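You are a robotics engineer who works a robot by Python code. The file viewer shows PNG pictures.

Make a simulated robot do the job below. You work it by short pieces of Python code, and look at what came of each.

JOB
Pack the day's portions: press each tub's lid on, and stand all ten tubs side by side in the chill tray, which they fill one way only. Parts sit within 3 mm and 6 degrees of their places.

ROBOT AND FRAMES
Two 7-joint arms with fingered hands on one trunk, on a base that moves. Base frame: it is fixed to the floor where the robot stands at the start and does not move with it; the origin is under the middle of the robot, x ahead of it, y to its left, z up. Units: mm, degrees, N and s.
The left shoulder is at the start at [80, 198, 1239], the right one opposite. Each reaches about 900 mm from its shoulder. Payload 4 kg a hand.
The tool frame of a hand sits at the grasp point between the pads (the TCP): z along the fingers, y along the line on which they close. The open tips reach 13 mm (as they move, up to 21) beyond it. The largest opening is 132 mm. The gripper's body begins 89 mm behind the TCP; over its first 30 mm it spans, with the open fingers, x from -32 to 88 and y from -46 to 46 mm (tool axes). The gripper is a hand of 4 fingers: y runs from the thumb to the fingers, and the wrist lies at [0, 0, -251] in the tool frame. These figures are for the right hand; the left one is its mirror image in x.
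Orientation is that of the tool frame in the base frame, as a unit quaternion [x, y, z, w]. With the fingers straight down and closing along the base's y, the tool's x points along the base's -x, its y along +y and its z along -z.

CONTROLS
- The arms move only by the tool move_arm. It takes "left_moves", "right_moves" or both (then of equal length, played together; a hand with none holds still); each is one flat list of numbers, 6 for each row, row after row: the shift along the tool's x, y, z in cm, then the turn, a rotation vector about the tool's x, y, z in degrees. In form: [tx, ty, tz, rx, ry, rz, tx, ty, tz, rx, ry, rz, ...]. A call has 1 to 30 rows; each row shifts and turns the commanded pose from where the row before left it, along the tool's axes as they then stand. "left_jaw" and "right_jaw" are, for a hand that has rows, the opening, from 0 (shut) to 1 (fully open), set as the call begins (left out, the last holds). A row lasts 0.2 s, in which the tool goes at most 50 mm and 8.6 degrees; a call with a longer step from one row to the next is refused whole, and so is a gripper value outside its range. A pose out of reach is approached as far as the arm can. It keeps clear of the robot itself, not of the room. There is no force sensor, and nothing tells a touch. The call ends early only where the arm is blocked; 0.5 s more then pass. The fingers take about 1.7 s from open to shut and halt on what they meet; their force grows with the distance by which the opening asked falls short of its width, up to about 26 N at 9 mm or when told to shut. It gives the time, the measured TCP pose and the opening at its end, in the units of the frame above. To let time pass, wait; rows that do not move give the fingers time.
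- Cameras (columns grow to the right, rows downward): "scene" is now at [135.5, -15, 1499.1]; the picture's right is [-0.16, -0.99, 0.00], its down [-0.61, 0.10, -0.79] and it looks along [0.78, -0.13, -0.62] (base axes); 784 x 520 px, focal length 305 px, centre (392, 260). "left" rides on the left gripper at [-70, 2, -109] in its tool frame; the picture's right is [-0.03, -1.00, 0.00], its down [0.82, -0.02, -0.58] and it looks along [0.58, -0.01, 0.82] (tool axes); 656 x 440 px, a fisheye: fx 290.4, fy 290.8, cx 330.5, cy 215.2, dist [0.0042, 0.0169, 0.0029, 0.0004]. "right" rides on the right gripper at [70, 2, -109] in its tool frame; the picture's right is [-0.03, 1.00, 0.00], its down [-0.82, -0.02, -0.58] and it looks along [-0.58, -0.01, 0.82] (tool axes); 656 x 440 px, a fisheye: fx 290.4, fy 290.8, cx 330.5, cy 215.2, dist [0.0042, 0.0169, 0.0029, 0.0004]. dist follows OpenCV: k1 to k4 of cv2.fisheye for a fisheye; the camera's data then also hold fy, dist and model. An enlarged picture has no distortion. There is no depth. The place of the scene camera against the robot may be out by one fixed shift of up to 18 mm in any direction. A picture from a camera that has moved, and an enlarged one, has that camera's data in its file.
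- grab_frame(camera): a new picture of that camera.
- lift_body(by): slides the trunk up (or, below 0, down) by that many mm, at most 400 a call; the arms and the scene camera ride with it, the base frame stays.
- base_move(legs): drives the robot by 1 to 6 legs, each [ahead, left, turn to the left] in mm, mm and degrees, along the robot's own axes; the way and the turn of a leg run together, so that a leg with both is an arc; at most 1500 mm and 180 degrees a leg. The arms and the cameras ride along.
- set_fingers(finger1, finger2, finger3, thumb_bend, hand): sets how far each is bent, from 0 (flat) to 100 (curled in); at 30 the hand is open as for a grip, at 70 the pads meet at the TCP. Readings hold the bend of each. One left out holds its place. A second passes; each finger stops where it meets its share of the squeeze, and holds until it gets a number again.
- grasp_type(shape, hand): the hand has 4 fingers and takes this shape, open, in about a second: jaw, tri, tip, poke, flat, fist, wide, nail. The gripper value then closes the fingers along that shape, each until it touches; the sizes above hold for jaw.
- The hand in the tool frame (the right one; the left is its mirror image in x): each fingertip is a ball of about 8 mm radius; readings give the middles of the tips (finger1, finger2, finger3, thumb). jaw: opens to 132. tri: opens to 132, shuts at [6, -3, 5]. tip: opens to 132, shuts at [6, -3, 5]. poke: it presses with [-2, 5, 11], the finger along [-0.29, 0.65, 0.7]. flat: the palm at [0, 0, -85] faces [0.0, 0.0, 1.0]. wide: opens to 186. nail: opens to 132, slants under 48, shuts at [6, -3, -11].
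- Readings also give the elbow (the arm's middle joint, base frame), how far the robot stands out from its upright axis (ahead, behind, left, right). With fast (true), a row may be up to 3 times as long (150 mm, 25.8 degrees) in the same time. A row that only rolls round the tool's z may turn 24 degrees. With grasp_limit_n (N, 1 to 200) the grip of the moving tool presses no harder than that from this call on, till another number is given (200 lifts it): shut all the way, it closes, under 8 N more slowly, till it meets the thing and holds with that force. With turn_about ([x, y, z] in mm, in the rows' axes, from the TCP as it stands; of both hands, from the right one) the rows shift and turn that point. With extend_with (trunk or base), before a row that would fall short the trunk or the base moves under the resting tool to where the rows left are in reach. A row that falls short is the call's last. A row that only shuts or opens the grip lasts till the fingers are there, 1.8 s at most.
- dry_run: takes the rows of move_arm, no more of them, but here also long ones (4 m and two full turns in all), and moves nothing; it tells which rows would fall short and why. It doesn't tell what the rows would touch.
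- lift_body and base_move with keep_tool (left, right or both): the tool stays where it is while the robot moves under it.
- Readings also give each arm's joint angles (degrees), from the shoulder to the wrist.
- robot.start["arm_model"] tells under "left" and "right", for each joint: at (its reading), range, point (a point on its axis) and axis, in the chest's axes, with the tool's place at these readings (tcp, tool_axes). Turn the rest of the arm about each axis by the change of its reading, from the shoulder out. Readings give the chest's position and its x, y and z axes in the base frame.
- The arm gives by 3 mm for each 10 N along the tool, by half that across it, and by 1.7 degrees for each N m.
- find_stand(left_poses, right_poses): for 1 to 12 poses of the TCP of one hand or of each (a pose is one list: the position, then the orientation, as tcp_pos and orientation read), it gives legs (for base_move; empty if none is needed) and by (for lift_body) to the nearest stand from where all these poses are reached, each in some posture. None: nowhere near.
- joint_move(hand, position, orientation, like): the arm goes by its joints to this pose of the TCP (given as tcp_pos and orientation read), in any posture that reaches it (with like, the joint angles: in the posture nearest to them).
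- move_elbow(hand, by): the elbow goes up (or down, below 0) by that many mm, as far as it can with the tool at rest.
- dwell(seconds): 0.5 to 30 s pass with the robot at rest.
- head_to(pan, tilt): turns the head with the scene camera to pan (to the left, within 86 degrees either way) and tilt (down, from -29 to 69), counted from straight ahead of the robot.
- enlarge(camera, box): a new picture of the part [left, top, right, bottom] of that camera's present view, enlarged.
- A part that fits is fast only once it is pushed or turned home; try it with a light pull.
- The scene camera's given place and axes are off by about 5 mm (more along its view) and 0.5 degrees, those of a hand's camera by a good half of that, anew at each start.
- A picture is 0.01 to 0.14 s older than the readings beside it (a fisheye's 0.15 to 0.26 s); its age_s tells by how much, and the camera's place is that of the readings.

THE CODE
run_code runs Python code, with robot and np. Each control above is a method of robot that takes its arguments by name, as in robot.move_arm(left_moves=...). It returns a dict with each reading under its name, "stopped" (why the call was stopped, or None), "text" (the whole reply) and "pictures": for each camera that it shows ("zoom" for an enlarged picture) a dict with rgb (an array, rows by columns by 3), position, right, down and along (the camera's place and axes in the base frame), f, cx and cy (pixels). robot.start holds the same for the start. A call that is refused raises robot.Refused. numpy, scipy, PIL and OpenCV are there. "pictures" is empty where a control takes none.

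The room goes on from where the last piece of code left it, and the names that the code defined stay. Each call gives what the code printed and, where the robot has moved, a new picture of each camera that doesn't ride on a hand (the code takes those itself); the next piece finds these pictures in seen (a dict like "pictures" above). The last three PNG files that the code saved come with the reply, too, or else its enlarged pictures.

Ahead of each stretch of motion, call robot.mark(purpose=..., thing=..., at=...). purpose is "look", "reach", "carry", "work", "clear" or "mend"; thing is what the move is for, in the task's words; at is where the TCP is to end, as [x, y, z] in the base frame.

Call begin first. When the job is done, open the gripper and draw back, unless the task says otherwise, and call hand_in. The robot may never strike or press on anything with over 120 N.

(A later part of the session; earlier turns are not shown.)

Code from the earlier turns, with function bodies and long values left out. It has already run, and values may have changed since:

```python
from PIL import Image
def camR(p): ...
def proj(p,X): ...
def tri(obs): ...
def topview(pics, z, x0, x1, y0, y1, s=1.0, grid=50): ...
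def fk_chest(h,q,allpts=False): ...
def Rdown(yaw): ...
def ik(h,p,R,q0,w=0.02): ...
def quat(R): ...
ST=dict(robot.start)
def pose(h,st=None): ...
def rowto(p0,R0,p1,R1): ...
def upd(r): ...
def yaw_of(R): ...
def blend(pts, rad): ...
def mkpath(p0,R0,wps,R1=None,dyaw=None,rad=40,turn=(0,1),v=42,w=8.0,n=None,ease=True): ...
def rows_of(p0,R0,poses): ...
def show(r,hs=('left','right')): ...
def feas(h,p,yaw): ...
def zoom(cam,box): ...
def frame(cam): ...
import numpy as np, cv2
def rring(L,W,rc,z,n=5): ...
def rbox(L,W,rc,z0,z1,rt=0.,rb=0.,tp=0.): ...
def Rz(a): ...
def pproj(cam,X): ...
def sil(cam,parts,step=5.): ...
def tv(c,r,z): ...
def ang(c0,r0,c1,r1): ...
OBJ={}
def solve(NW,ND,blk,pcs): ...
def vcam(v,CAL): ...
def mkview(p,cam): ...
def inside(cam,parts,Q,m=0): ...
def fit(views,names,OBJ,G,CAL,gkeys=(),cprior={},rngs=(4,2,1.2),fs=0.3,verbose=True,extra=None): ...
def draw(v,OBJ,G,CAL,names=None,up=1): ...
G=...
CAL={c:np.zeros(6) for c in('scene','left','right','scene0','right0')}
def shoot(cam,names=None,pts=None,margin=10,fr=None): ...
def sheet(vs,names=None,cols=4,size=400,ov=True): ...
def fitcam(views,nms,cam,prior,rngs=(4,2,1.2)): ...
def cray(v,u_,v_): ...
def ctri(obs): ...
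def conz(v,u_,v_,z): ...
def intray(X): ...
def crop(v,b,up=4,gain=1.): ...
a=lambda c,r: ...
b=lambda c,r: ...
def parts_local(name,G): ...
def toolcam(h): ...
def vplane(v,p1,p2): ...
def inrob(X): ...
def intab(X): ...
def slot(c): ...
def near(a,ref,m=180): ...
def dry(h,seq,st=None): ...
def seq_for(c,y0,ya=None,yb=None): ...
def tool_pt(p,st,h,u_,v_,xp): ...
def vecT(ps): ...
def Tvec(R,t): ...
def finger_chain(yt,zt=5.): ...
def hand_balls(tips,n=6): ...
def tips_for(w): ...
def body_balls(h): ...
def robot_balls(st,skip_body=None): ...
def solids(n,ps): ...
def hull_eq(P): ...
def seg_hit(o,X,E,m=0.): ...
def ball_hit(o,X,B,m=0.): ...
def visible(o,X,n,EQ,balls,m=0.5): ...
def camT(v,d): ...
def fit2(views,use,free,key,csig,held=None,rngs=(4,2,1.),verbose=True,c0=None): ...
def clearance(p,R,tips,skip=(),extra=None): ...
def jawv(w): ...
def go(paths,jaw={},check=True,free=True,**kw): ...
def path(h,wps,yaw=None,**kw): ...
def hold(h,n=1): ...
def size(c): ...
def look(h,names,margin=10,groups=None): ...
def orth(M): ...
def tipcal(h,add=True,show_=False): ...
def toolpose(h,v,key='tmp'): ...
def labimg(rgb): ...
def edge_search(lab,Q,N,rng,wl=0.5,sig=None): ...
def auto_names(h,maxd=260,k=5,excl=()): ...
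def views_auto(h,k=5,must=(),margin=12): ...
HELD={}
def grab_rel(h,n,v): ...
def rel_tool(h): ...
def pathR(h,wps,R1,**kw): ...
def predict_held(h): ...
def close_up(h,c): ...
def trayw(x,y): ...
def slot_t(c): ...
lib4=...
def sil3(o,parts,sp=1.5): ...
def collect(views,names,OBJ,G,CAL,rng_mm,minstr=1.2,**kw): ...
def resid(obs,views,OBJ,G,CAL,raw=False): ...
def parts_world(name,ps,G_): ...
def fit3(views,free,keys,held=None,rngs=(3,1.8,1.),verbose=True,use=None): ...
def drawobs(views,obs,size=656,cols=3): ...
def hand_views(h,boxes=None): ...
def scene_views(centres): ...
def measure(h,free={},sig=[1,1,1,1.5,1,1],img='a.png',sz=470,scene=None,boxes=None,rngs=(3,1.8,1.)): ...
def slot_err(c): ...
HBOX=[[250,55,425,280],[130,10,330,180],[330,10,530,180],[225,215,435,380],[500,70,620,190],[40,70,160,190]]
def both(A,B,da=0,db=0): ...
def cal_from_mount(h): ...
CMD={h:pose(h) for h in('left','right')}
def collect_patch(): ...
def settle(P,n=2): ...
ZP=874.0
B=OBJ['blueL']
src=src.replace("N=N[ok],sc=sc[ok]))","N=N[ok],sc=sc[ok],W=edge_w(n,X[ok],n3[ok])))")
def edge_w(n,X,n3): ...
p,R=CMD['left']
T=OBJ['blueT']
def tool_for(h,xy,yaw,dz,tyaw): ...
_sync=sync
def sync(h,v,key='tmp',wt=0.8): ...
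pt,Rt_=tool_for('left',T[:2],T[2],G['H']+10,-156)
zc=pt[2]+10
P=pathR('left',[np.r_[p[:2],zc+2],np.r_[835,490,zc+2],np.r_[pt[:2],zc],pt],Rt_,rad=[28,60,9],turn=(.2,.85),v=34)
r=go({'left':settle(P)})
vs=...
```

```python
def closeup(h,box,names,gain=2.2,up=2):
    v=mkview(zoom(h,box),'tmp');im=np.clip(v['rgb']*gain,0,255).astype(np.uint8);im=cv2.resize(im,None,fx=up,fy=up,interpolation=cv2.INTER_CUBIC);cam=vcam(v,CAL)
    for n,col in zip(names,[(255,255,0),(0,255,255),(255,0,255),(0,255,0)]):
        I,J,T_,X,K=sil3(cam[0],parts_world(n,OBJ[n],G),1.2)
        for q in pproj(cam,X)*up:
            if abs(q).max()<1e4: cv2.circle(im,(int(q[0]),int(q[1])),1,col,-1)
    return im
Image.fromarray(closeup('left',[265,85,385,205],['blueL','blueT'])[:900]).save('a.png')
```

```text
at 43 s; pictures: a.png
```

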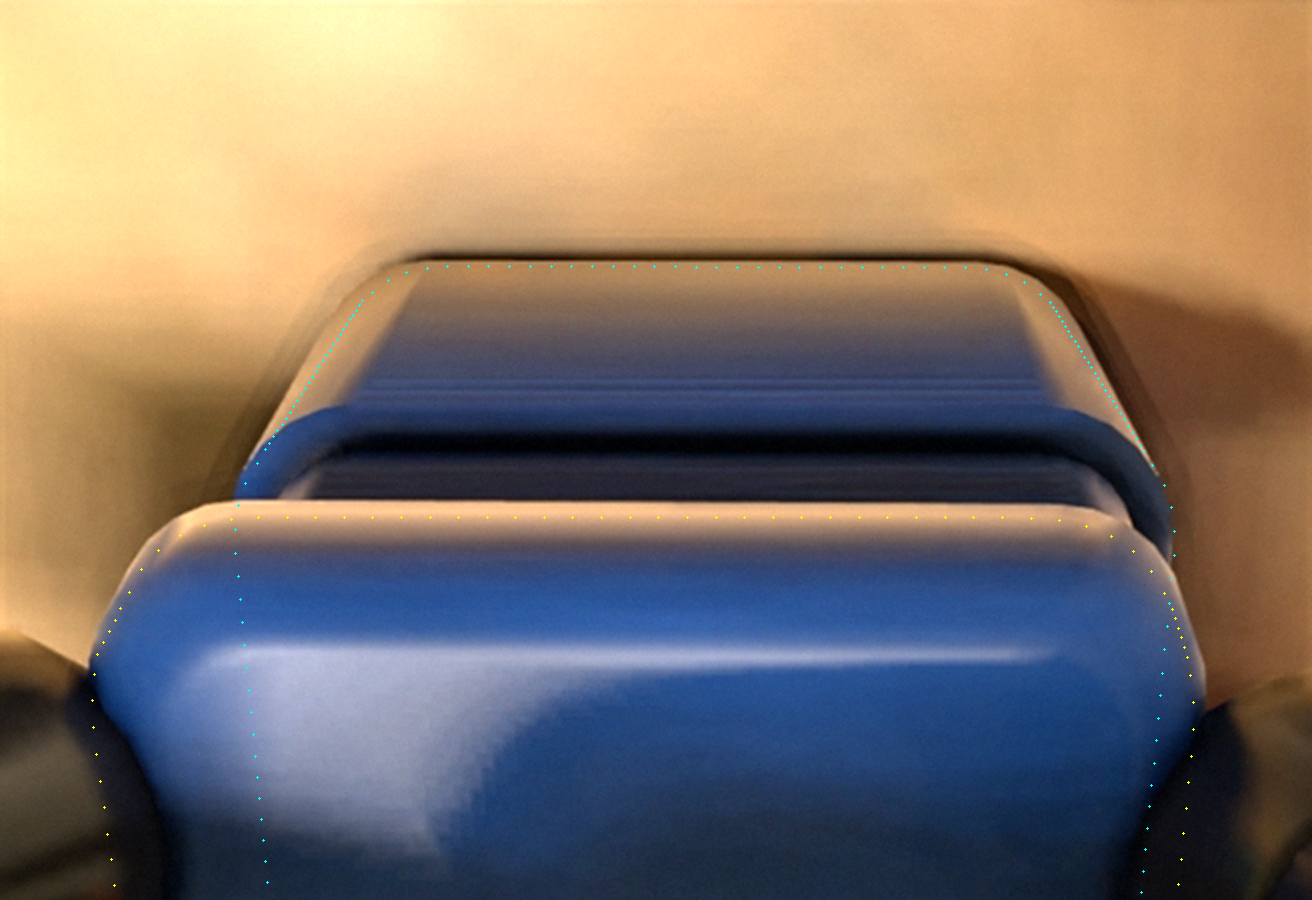

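```python
G['rbl']=0.1
def press_lid(h,c,adj=(0,0),push=8.5,lift=True):
    p,R=CMD[h];T=OBJ[c+'T'];HBK=G['H']-G['hn']+G['gap']
    p1,R1=tool_for(h,T[:2]+np.array(adj),T[2],G['H']+4.5,yaw_of(R));p2=p1.copy();p2[2]-=G['H']+4.5-HBK+1
    robot.mark(purpose='work',thing=c+' lid',at=[float(a) for a in p2])
    z0_=pose(h)[0][2]-p[2]
    P=[(p1+[0,0,(p[2]-p1[2])*0.4],R1),(p1,R1)]+[(p1+(p2-p1)*t,R1) for t in (.3,.65,1.)]
    r=go({h:P});dz=pose(h)[0][2]-CMD[h][0][2]-z0_;print('  short of seat by',round(dz,1),r[h+'_fingertips'])
    if dz>4.5 or r['stopped']: print('NOT SEATED');return False
    P=[(p2-[0,0,z],R1) for z in (push*.55,push-1,push-1)]
    r=go({h:P},free=False);print('  pressed, gave by',round(pose(h)[0][2]-CMD[h][0][2]-z0_,1),r[h+'_fingertips'])
    if lift:
        robot.mark(purpose='carry',thing=c+' tub',at=[float(a) for a in np.r_[slot(c)[:2],926]])
        r=go({h:settle([(p2+[0,0,z],R1) for z in (-1,6,14,20)],1)});print(r[h+'_fingertips'])
    return True
ok=press_lid('left','blue',adj=(0.25,0.1))
if ok:
    close_up('left','blue');vs,obs=measure('left',sig=[.7,.7,.7,1,.4,.4],rngs=(5,2.5,1.2));sync('left',vs[0])
    Image.fromarray(closeup('left',[265,85,385,205],['blueC'])[:900]).save('b.png')
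```

```text
left n=5 t=44.2 at [756.7 370.3 907.6] err [-0.251 -3.501  1.079] rot [ 0.     0.    -0.226] w 40.8 q [-24.9, -47.9, 43.6, 105.2, 44.4, -125.9, 6.9] chest 1419.2 out [464.0, 275.0, 325.0, 318.0]
  short of seat by 0.5 [[-18.5, 30.1, 4.3], [18.8, 28.7, 5.1], [18.0, -28.0, 4.1], [-18.4, -26.3, 3.7]]
 left n=3 t=44.8 at [757.8 369.8 906.6] err [ 0.849 -4.001  7.579] rot [-0.159 -0.381 -0.113] w 41.2 q [-24.7, -47.6, 43.1, 105.2, 43.8, -125.0, 6.1] chest 1419.8 out [463.0, 275.0, 324.0, 319.0]
  pressed, gave by 7.0 [[-17.9, 30.0, 4.5], [18.8, 28.7, 5.1], [18.0, -28.0, 4.1], [-18.4, -26.3, 3.7]]
 left n=5 t=46.4 at [758.2 372.8 927.4] err [ 1.249 -1.001  0.879] rot [-0.022  0.112 -0.113] w 41.2 q [-24.8, -50.1, 47.5, 106.1, 47.2, -130.4, 9.7] chest 1417.9 out [464.0, 275.0, 327.0, 318.0]
[[-17.7, 29.8, 5.5], [18.8, 28.7, 5.1], [18.0, -28.0, 4.1], [-18.4, -26.3, 3.7]]
  fit tmp [-0.58 -1.72  0.52  0.04 -0.02  0.08] orangeT:93/0.09 greenT:127/0.29 blueC:251/0.10 tealT:242/0.19 pinkL:66/0.17 tealL:38/0.08 purpleL:191/0.12 greyT:152/0.05 purpleT:15/0.06 tray:16/0.19 greyL:27/0.10 redT:121/0.54
  blueC [756.045 372.386  23.51   20.3     0.337   0.627]
  in tool blueC [-1.204  0.988 47.479] x axis [ 1.    -0.029  0.007] z axis [ 0.008  0.012 -1.   ]
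  tool [756.765 373.873 926.854] yaw -158.15 tilt [-0.047  0.083] | minus cmd [-0.187  0.073  0.333] -0.17 | minus read [-1.435  1.073 -0.546]
at 46 s; pictures: scene, a.png, b.png
```

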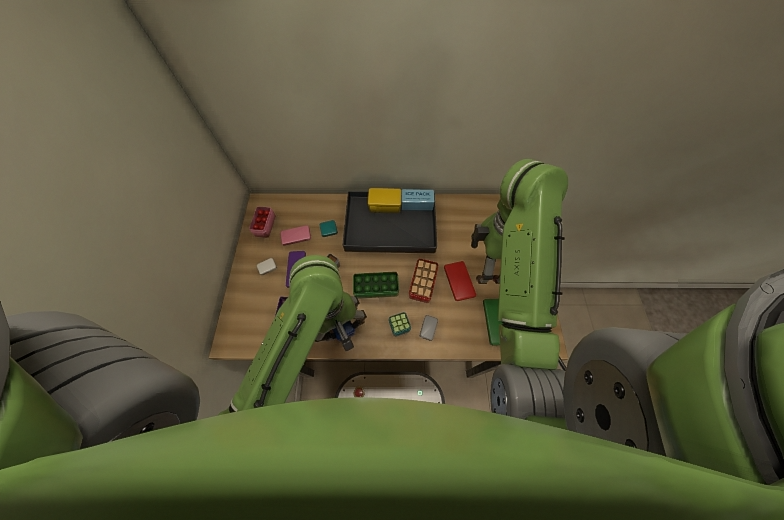

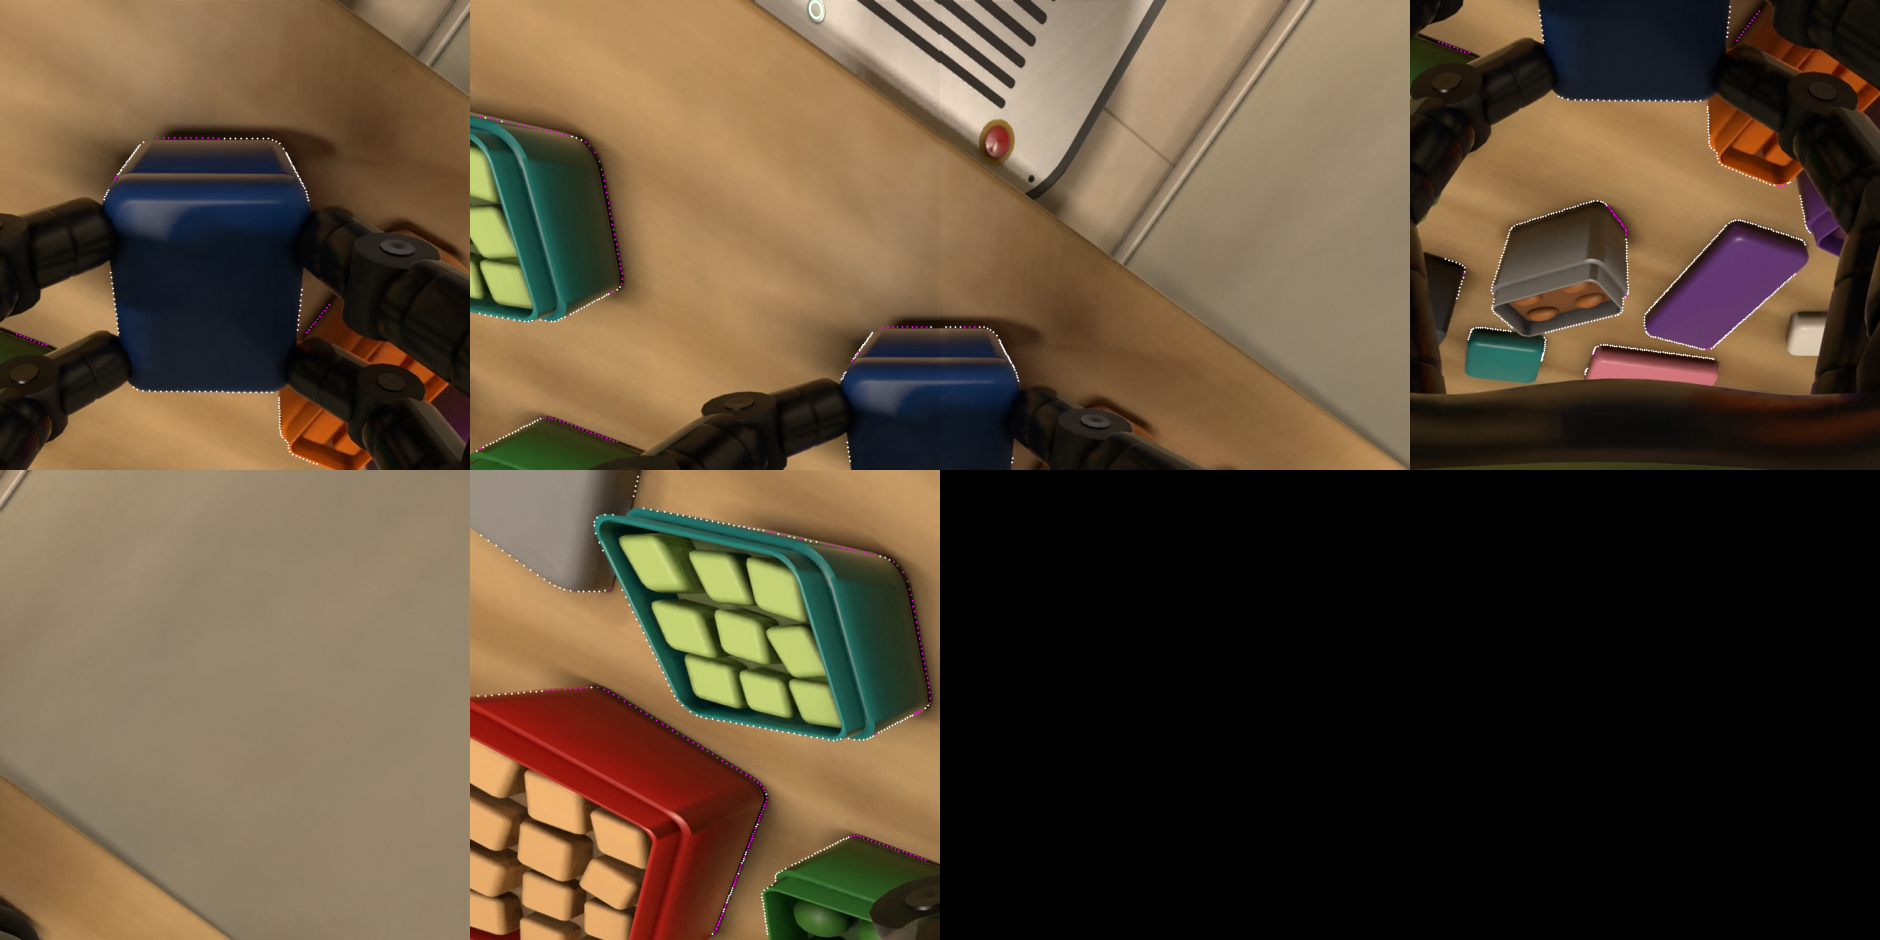

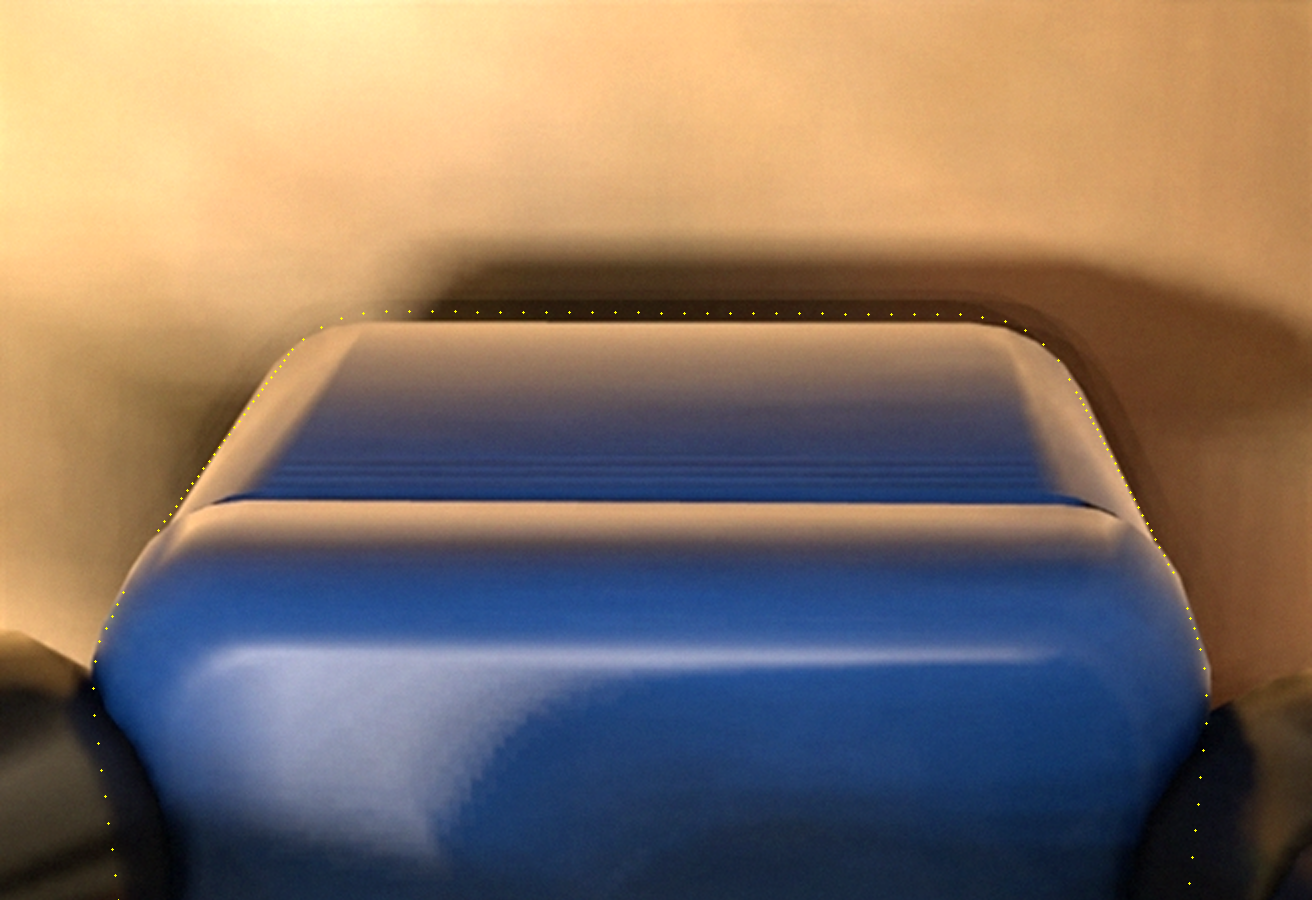

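```python
def to_hover(h,c,tyaw,off,dz,zc,via=None,turn=(.12,.8),v=36,rad=None,**kw):
    p,R=CMD[h];pt,Rt_=tool_for(h,trayw(*(slot_t(c)+off)),slot(c)[2],dz,tyaw);zt=pt[2]-dz+zc
    wps=[np.r_[p[:2],zt]]+[np.r_[q,zt] for q in (via or [])]+[np.r_[pt[:2],zt],pt]
    P=pathR(h,wps,Rt_,rad=rad or [min(25,max(zt-p[2],1))]+[60]*len(via or [])+[14],turn=turn,v=v,w=7.5)
    print('  path',[tuple(np.round(a).astype(int).tolist()) for a,b in P])
    return go({h:settle(P)},**kw)
r=to_hover('left','blue',-189,[-5,0],G['tF']+8,56)
vs,obs=measure('left',free={'yellowC':[1,1,.5,.5,1e-3,1e-3]},scene=[OBJ['tray'],[880,150]],sig=[.7,.7,.7,1,.4,.4],rngs=(5,2.5,1.2));sync('left',vs[0])
print(slot_err('blue'),slot_err('yellow'))
```

```text
path [(757, 374, 945), (781, 365, 963), (813, 354, 963), (845, 343, 963), (877, 332, 963), (909, 321, 963), (941, 310, 963), (973, 299, 963), (1005, 288, 963), (1036, 277, 963), (1060, 269, 948), (1060, 269, 933)]
 left n=14 t=49.8 at [1061.1  267.8  933.6] err [ 1.497 -1.46   0.739] rot [ 0.114 -0.009 -0.179] w 41.1 q [-17.8, 22.2, 26.8, 48.7, 41.2, -120.7, -33.8] chest 1419.7 out [638.0, 275.0, 282.0, 319.0]
  fit tmp [-0.27 -1.51  1.92  0.18 -0.01 -0.08] yellowC:156/0.13 blueC:253/0.12 tray:242/0.04 tealL:221/0.07 pinkL:127/0.11 purpleL:18/0.27 pinkT:41/0.21
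  fit stmp [ 0.28 -0.35 -0.26 -0.01 -0.04  0.01] redT:282/0.13 tray:354/0.12 ice:185/0.16 yellowC:43/0.27 blueC:40/0.22 redL:172/0.09 greenT:187/0.12 tealT:22/0.05
  yellowC [1119.041  236.966   83.121   17.421   -0.       0.   ]
  blueC [1060.014  268.074   -7.097   25.43     0.518    0.606]
  in tool blueC [-1.239  1.03  47.47 ] x axis [ 1.    -0.027  0.009] z axis [ 0.009  0.011 -1.   ]
  tool [1061.548  269.061  931.97 ] yaw 171.36 tilt [0.054 0.03 ] | minus cmd [ 1.944 -0.2   -0.891] -0.10 | minus read [ 0.448  1.261 -1.63 ]
[-3.493  0.294 -0.22   7.13 ] [-1.266  0.517 -0.002 -0.879]
at 50 s; pictures: scene, a.png
```

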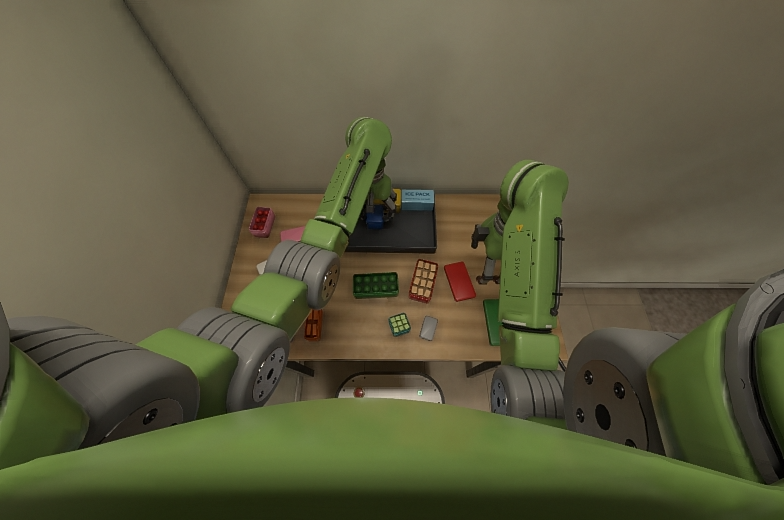

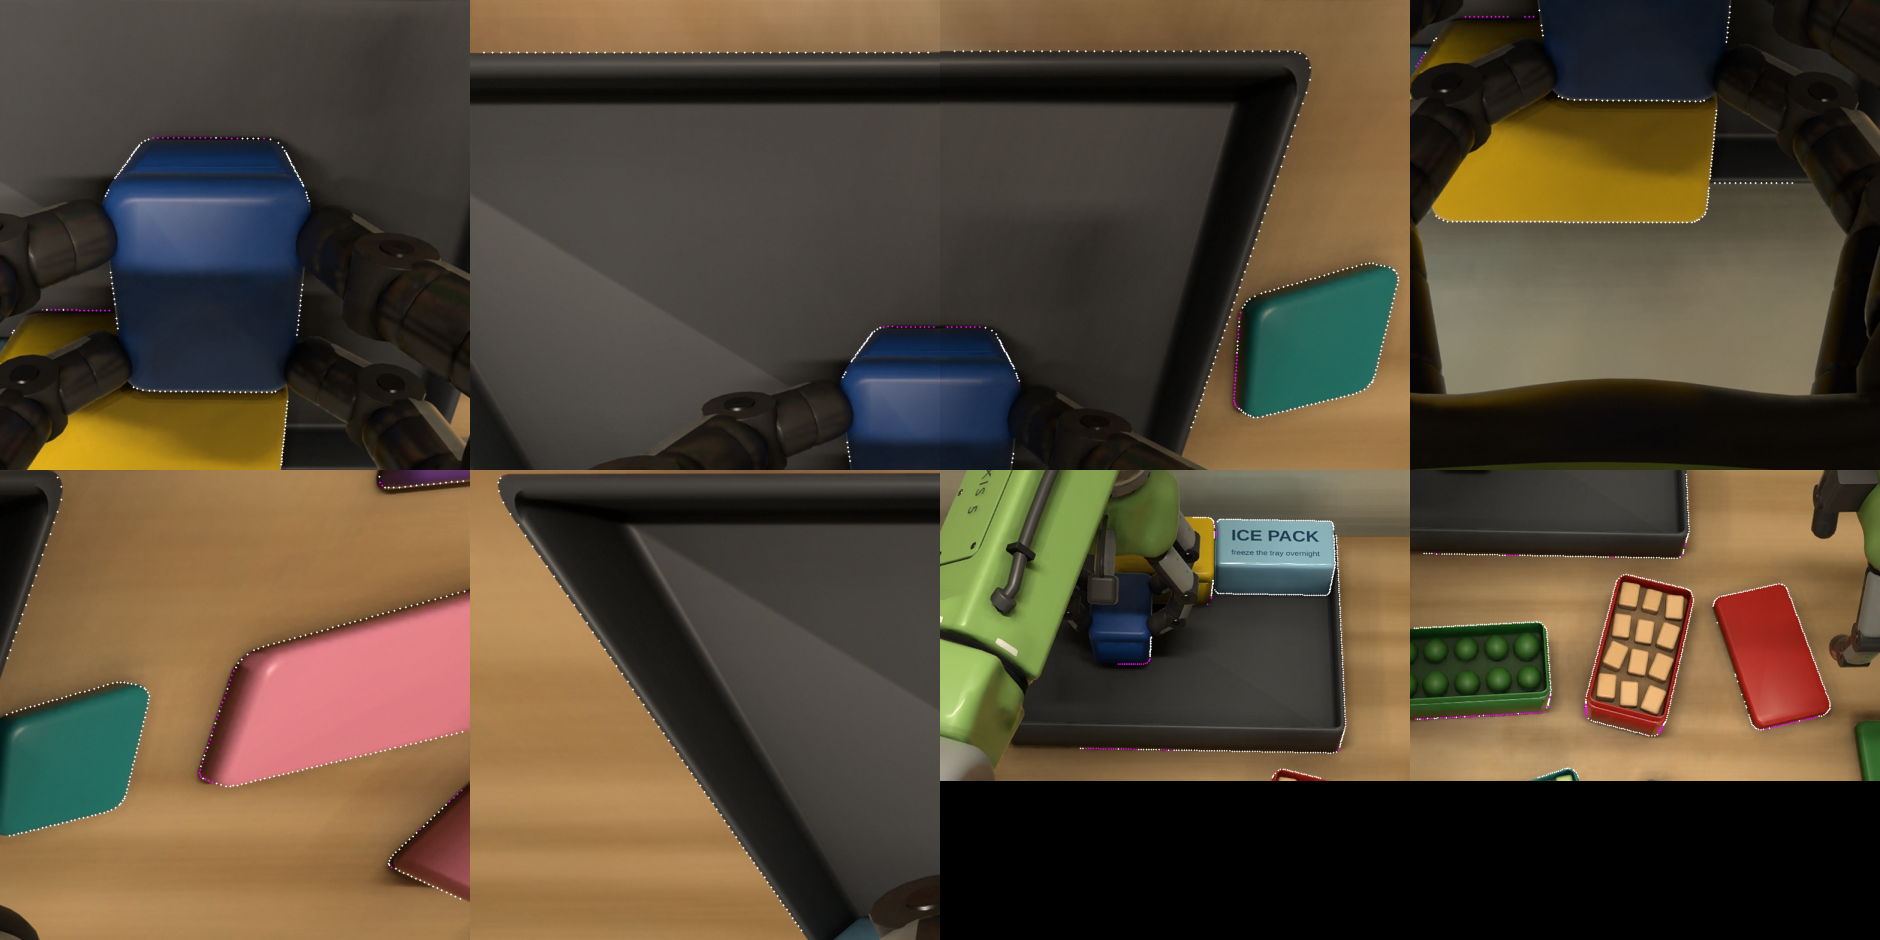

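```python
G['tF']=17.8;G['gap']=0.0
n_,Rr_,tr_=HELD['left'];HELD['left']=(n_,Rr_,tr_+Rr_@np.array([0,0,0.3]))
OBJ['yellowC'][3]=G['tF']
def set_down(h,c,adj=(0,0),dz=None,press=1.3):
    p,R=CMD[h];dz=G['tF'] if dz is None else dz
    p2,R1=tool_for(h,trayw(*(slot_t(c)+adj)),slot(c)[2],dz,yaw_of(R));d=p[2]-p2[2]
    P=[(np.r_[(p[:2]*.3+p2[:2]*.7),p2[2]+d*.8],R1),(p2+[0,0,min(d*.45,6)],R1),(p2-[0,0,press],R1)]
    return go({h:settle(P)})
r=set_down('left','blue')
vs,obs=measure('left',free={'yellowC':[1,1,.5,.1,1e-3,1e-3]},scene=[OBJ['tray'],[880,150]],sig=[.7,.7,.7,1,.4,.4],rngs=(4,2,1.),img=None)
print(slot_err('blue'),slot_err('yellow'),toolpose('left',vs[0])[0]-CMD['left'][0])
Image.fromarray(drawobs(vs,obs,400,4)).save('a.png')
```

```text
left n=5 t=50.9 at [1063.6  265.8  924. ] err [-0.941 -2.871  1.248] rot [ 0.114 -0.008 -0.293] w 41.1 q [-17.8, 23.8, 24.6, 47.4, 39.7, -118.0, -35.3] chest 1419.7 out [642.0, 275.0, 282.0, 319.0]
  fit tmp [-0.22  0.01  1.21  0.05 -0.01  0.  ] yellowC:159/0.12 blueC:255/0.16 tray:236/0.07 tealL:219/0.09 pinkL:113/0.17 pinkT:27/0.10 ice:5/0.12
  fit stmp [ 0.5  -0.53 -0.55 -0.03 -0.06  0.01] redT:282/0.13 tray:355/0.12 ice:184/0.16 yellowC:46/0.20 blueC:23/0.30 redL:165/0.07 greenT:184/0.11 tealT:23/0.03
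  yellowC [1118.931  236.94    83.158   17.753   -0.       0.   ]
  blueC [1062.342  267.438   -6.737   17.018    0.506    0.646]
  in tool blueC [-1.261  1.132 47.645] x axis [ 0.999 -0.032  0.009] z axis [ 0.01  0.01 -1.  ]
[-1.106 -0.059  0.14  -0.782] [-1.373  0.478  0.035 -0.047] [-0.638 -0.185  0.981]
at 51 s; pictures: scene, a.png
```

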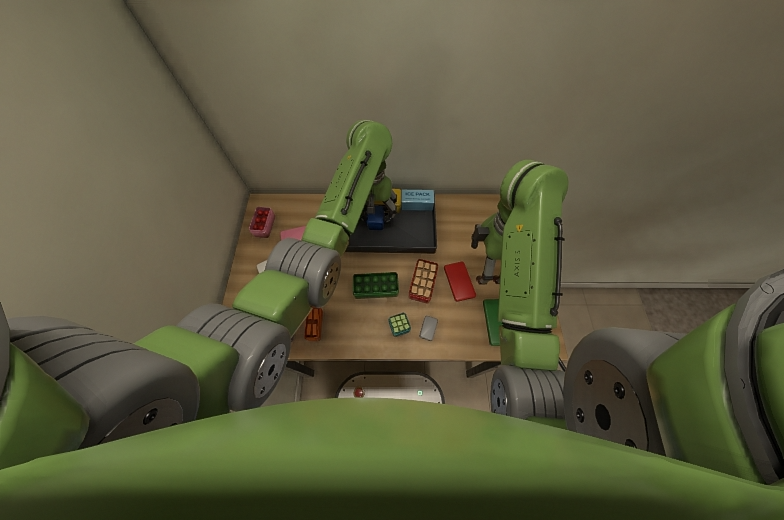

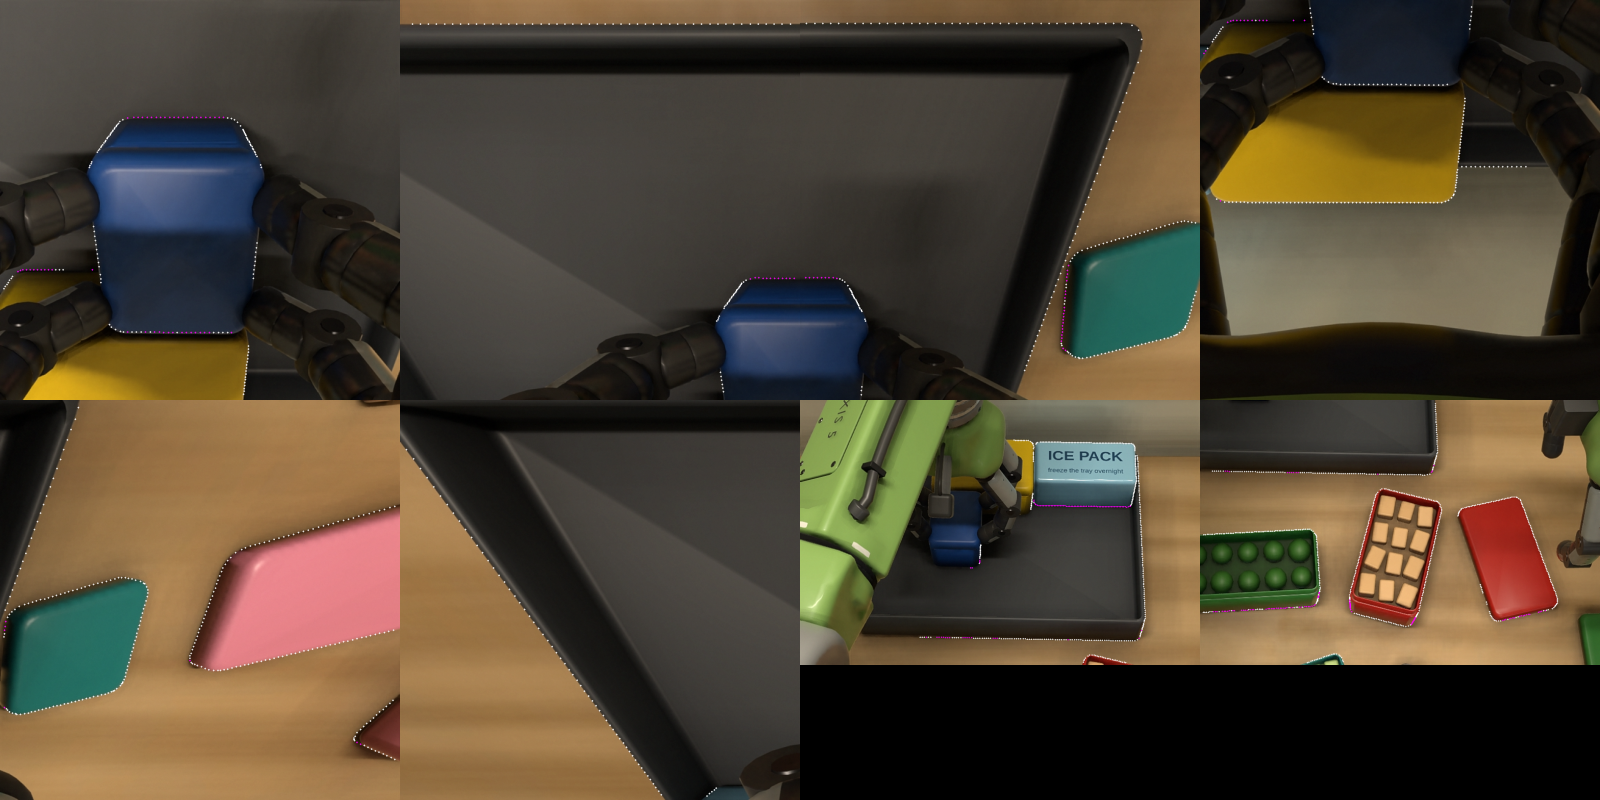

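```python
def release(h,c,w):
    p,R=CMD[h];robot.mark(purpose='clear',thing=c+' tub',at=[float(p[0]),float(p[1]),float(p[2]+40)])
    r=go({h:hold(h)},{h:jawv(w)},check=False);print('  ',r[h+'_fingertips'])
    o=OBJ[c+'C'];OBJ[c+'C']=np.r_[o[:3],G['tF'],0,0];HELD.pop(h)
def reach_path(h,xy,tyaw,zc,zh=886,via=None,turn=(.12,.8),v=40,up=14):
    p,R=CMD[h];P0_=[(p+[0,0,up*.4],R),(p+[0,0,up],R)] if up else []
    q=P0_[-1] if up else (p,R);zz=zc if hasattr(zc,'__len__') else (zc,zc)
    wps=[np.r_[p[:2],zz[0]]]+[np.array(a,float) for a in (via or [])]+[np.r_[xy,zz[1]],np.r_[xy,zh]]
    P=P0_+mkpath(*q,wps,Rdown(tyaw),dyaw=tyaw-near(yaw_of(R),YAW[h],360),rad=[20]+[60]*len(via or [])+[22],turn=turn,v=v,w=8.)
    return P
YAW={'left':-188.6,'right':85.4}
def chk(P,tips,skip=()):
    bad=[(i,c) for i,(a,b) in enumerate(P) for c in [clearance(a,b,tips,skip)] if c and min(x[1] for x in c)<8]
    print('  near:',bad)
release('left','blue',55)
L=OBJ['pinkL'];ty=near(L[2],-260)
P=reach_path('left',L[:2],ty,(955,925));chk(P,tips_for(57));YAW['left']=ty
robot.mark(purpose='reach',thing='pink lid',at=[float(L[0]),float(L[1]),ZP])
r=go({'left':settle(P)},{'left':jawv(57)})
vs,obs=measure('left',free={'pinkL':[.4,.4,.3,1e-3,1e-3,1e-3]},rngs=(5,2.5,1.2),sz=400);sync('left',vs[0])
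```

```text
left n=1 t=52.2 at [1063.7  266.2  923.6] err [-0.841 -2.471  0.848] rot [ 0.114 -0.008 -0.293] w 57.1 q [-17.8, 23.8, 24.6, 47.4, 39.7, -117.9, -35.4] chest 1419.7 out [642.0, 275.0, 282.0, 319.0]
   [[-18.0, 37.2, 5.4], [17.6, 35.9, 4.9], [17.2, -35.7, 4.4], [-17.5, -36.4, 5.5]]
  near: [(0, [('yellowC', 4.3), ('blueC', 4.0)])]
 left n=17 t=55.8 at [1046.5  503.8  887.6] err [-1.361 -1.903  1.6  ] rot [-0.013  0.162 -0.11 ] w 58.8 q [9.3, 12.5, 20.3, 64.1, 40.8, -119.7, -133.6] chest 1424.4 out [614.0, 275.0, 366.0, 318.0]
  fit tmp [ 0.8  -4.65 -2.16 -0.17 -0.25  0.06] pinkL:348/0.19 tealL:169/0.10 purpleL:186/0.04 pinkT:152/0.64 whiteL:89/0.25 tray:80/0.13 purpleT:48/0.87 orangeT:27/0.88
  pinkL [1048.074  505.195   99.221    0.      -0.      -0.   ]
  tool [1047.563  508.148  886.314] yaw 99.01 tilt [-0.036  0.249] | minus cmd [-0.298  2.444  0.314] -0.27 | minus read [ 1.063  4.348 -1.286]
at 56 s; pictures: scene, a.png
```

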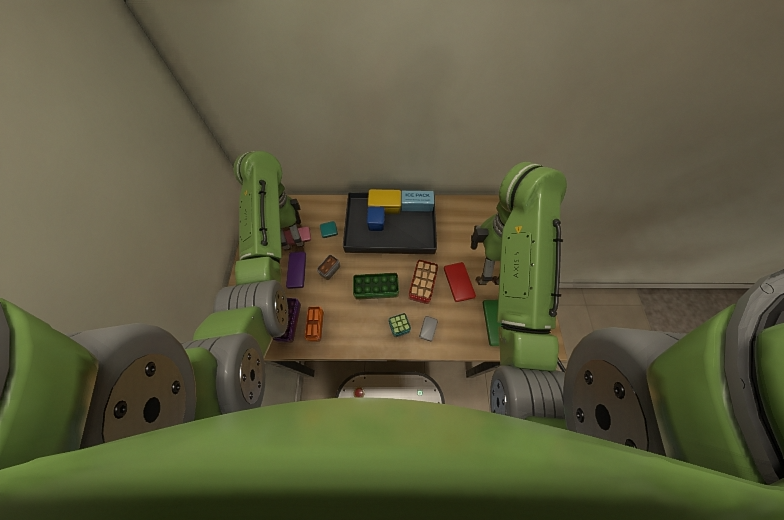

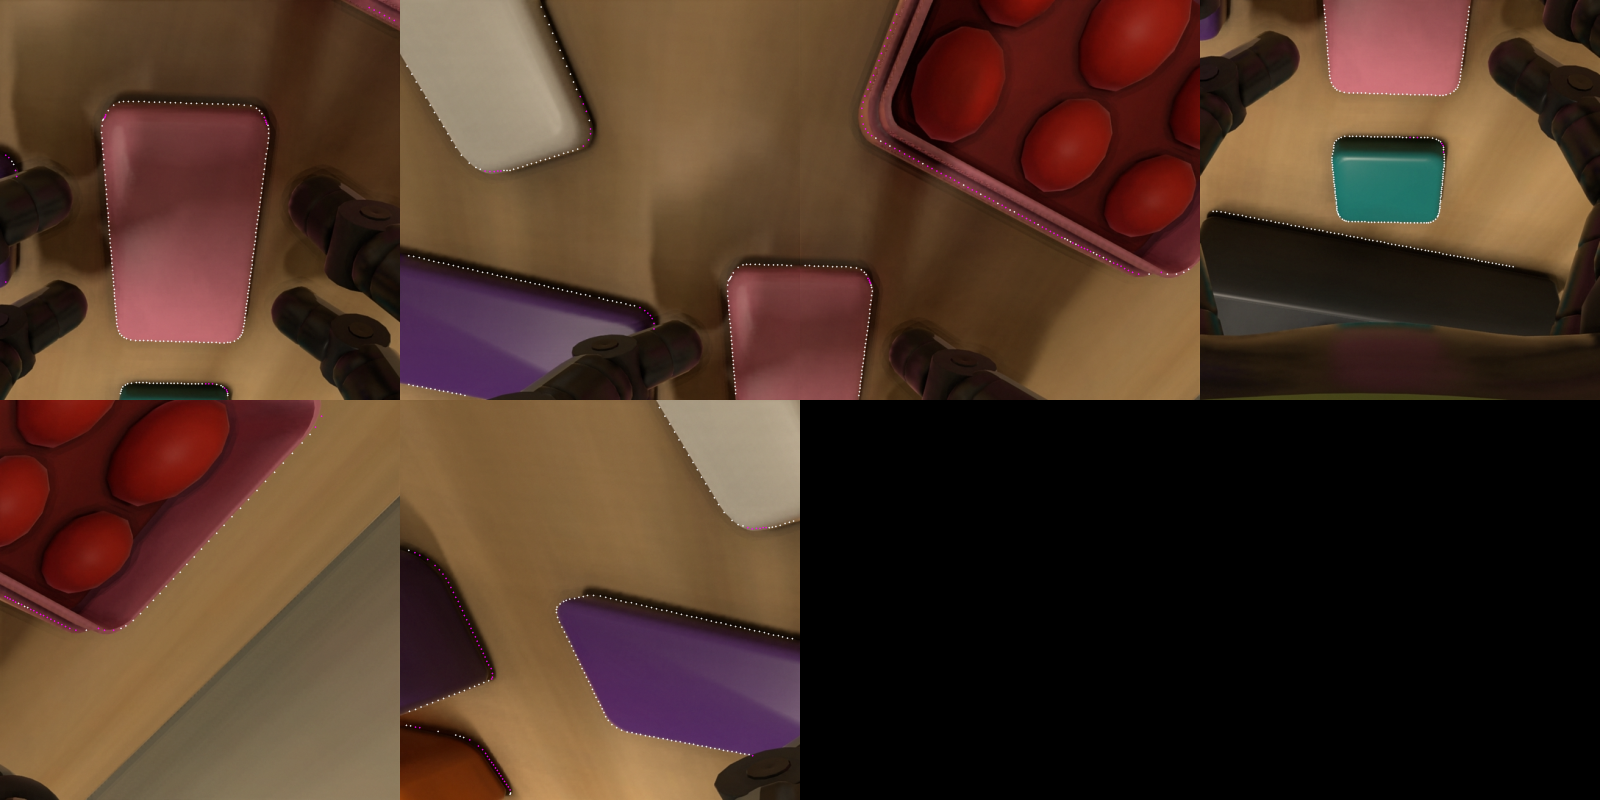

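```python
WOFF={'left':np.array([-.5,3,-.3]),'right':np.array([.4,1,.5])}
def hand_views(h,boxes=None):
    balls=robot_balls(ST,skip_body=h);vs=[]
    for b in boxes or HBOX:
        v=mkview(zoom(h,b),'tmp');v['balls']=balls;vs.append(v)
    CAL['tmp']=cal_from_mount(h)+np.r_[vs[0]['R0'].T@WOFF[h],0,0,0];return vs
FX=[1e-3]*3
vs,obs=measure('left',free={'pinkL':[.4,.4,.3]+FX,'pinkT':[1.5,1.5,1]+FX},boxes=HBOX+[[370,0,560,130]],rngs=(4,2.5,1.2),sz=400);sync('left',vs[0])
def pick_lid(h,c,tyaw,zp=ZP,off=(0,0),img='b.png',**kw):
    L=OBJ[c+'L'];xy=L[:2]+np.array(off);ty=near(L[2],tyaw,90);p,R=CMD[h]
    P=[(np.r_[xy*.8+p[:2]*.2,p[2]-3],Rdown(ty)),(np.r_[xy,zp+4],Rdown(ty)),(np.r_[xy,zp],Rdown(ty))]
    go({h:P});r=go({h:hold(h,2)},{h:0.},check=False);print('  ',r[h+'_fingertips'])
    vs,obs=measure(h,free={c+'L':[2.5,2.5,2,.4,.3,.3]},rngs=(5,2.5,1.2),img=img,sz=400,**kw);grab_rel(h,c+'L',vs[0])
    print('   tool-cmd',toolpose(h,vs[0])[0]-CMD[h][0]);return vs
vs=pick_lid('left','pink',99)
```

```text
fit tmp [ 2.22 -1.94 -0.21 -0.26 -0.25 -0.18] pinkL:369/0.12 tealL:168/0.10 purpleL:184/0.04 whiteL:89/0.24 pinkT:249/0.55 tray:82/0.05 purpleT:48/0.78 orangeT:24/0.94
  pinkL [1047.823  505.444   99.226    0.      -0.       0.   ]
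  pinkT [1091.691  601.984  -11.408   -0.       0.      -0.   ]
  tool [1047.285  508.392  885.963] yaw 99.14 tilt [-0.084  0.253] | minus cmd [-0.278  0.244 -0.351] 0.13 | minus read [ 0.785  4.592 -1.637]
 left n=3 t=56.8 at [1047.   499.8  874.3] err [-0.823 -5.644  0.3  ] rot [-0.148 -0.175 -0.143] w 58.8 q [8.8, 13.1, 18.7, 63.2, 38.9, -116.2, -135.1] chest 1424.4 out [615.0, 275.0, 363.0, 318.0]
 left n=2 t=58.2 at [1047.   499.8  874.3] err [-0.823 -5.644  0.3  ] rot [-0.148 -0.175 -0.143] w 42.8 q [8.8, 13.1, 18.7, 63.3, 38.9, -116.3, -135.0] chest 1424.4 out [611.0, 275.0, 363.0, 318.0]
   [[-17.9, 28.1, 5.1], [17.6, 27.6, 4.6], [17.9, -27.3, 4.3], [-19.2, -28.2, 4.1]]
  fit tmp [ 2.38 -1.52 -0.05  0.06 -0.25 -0.12] pinkL:234/0.11 whiteL:75/0.27 purpleL:168/0.07 pinkT:127/0.07 tealL:130/0.10 tray:69/0.10 purpleT:19/1.03 orangeT:17/0.85
  pinkL [1047.328  505.493   99.701    1.029   -0.125    0.017]
  in tool pinkL [-1.062  0.291 14.041] x axis [-1.     0.01  -0.002] z axis [ 0.002  0.004 -1.   ]
   tool-cmd [ 0.022 -0.883  0.151]
at 58 s; pictures: scene, a.png, b.png
```

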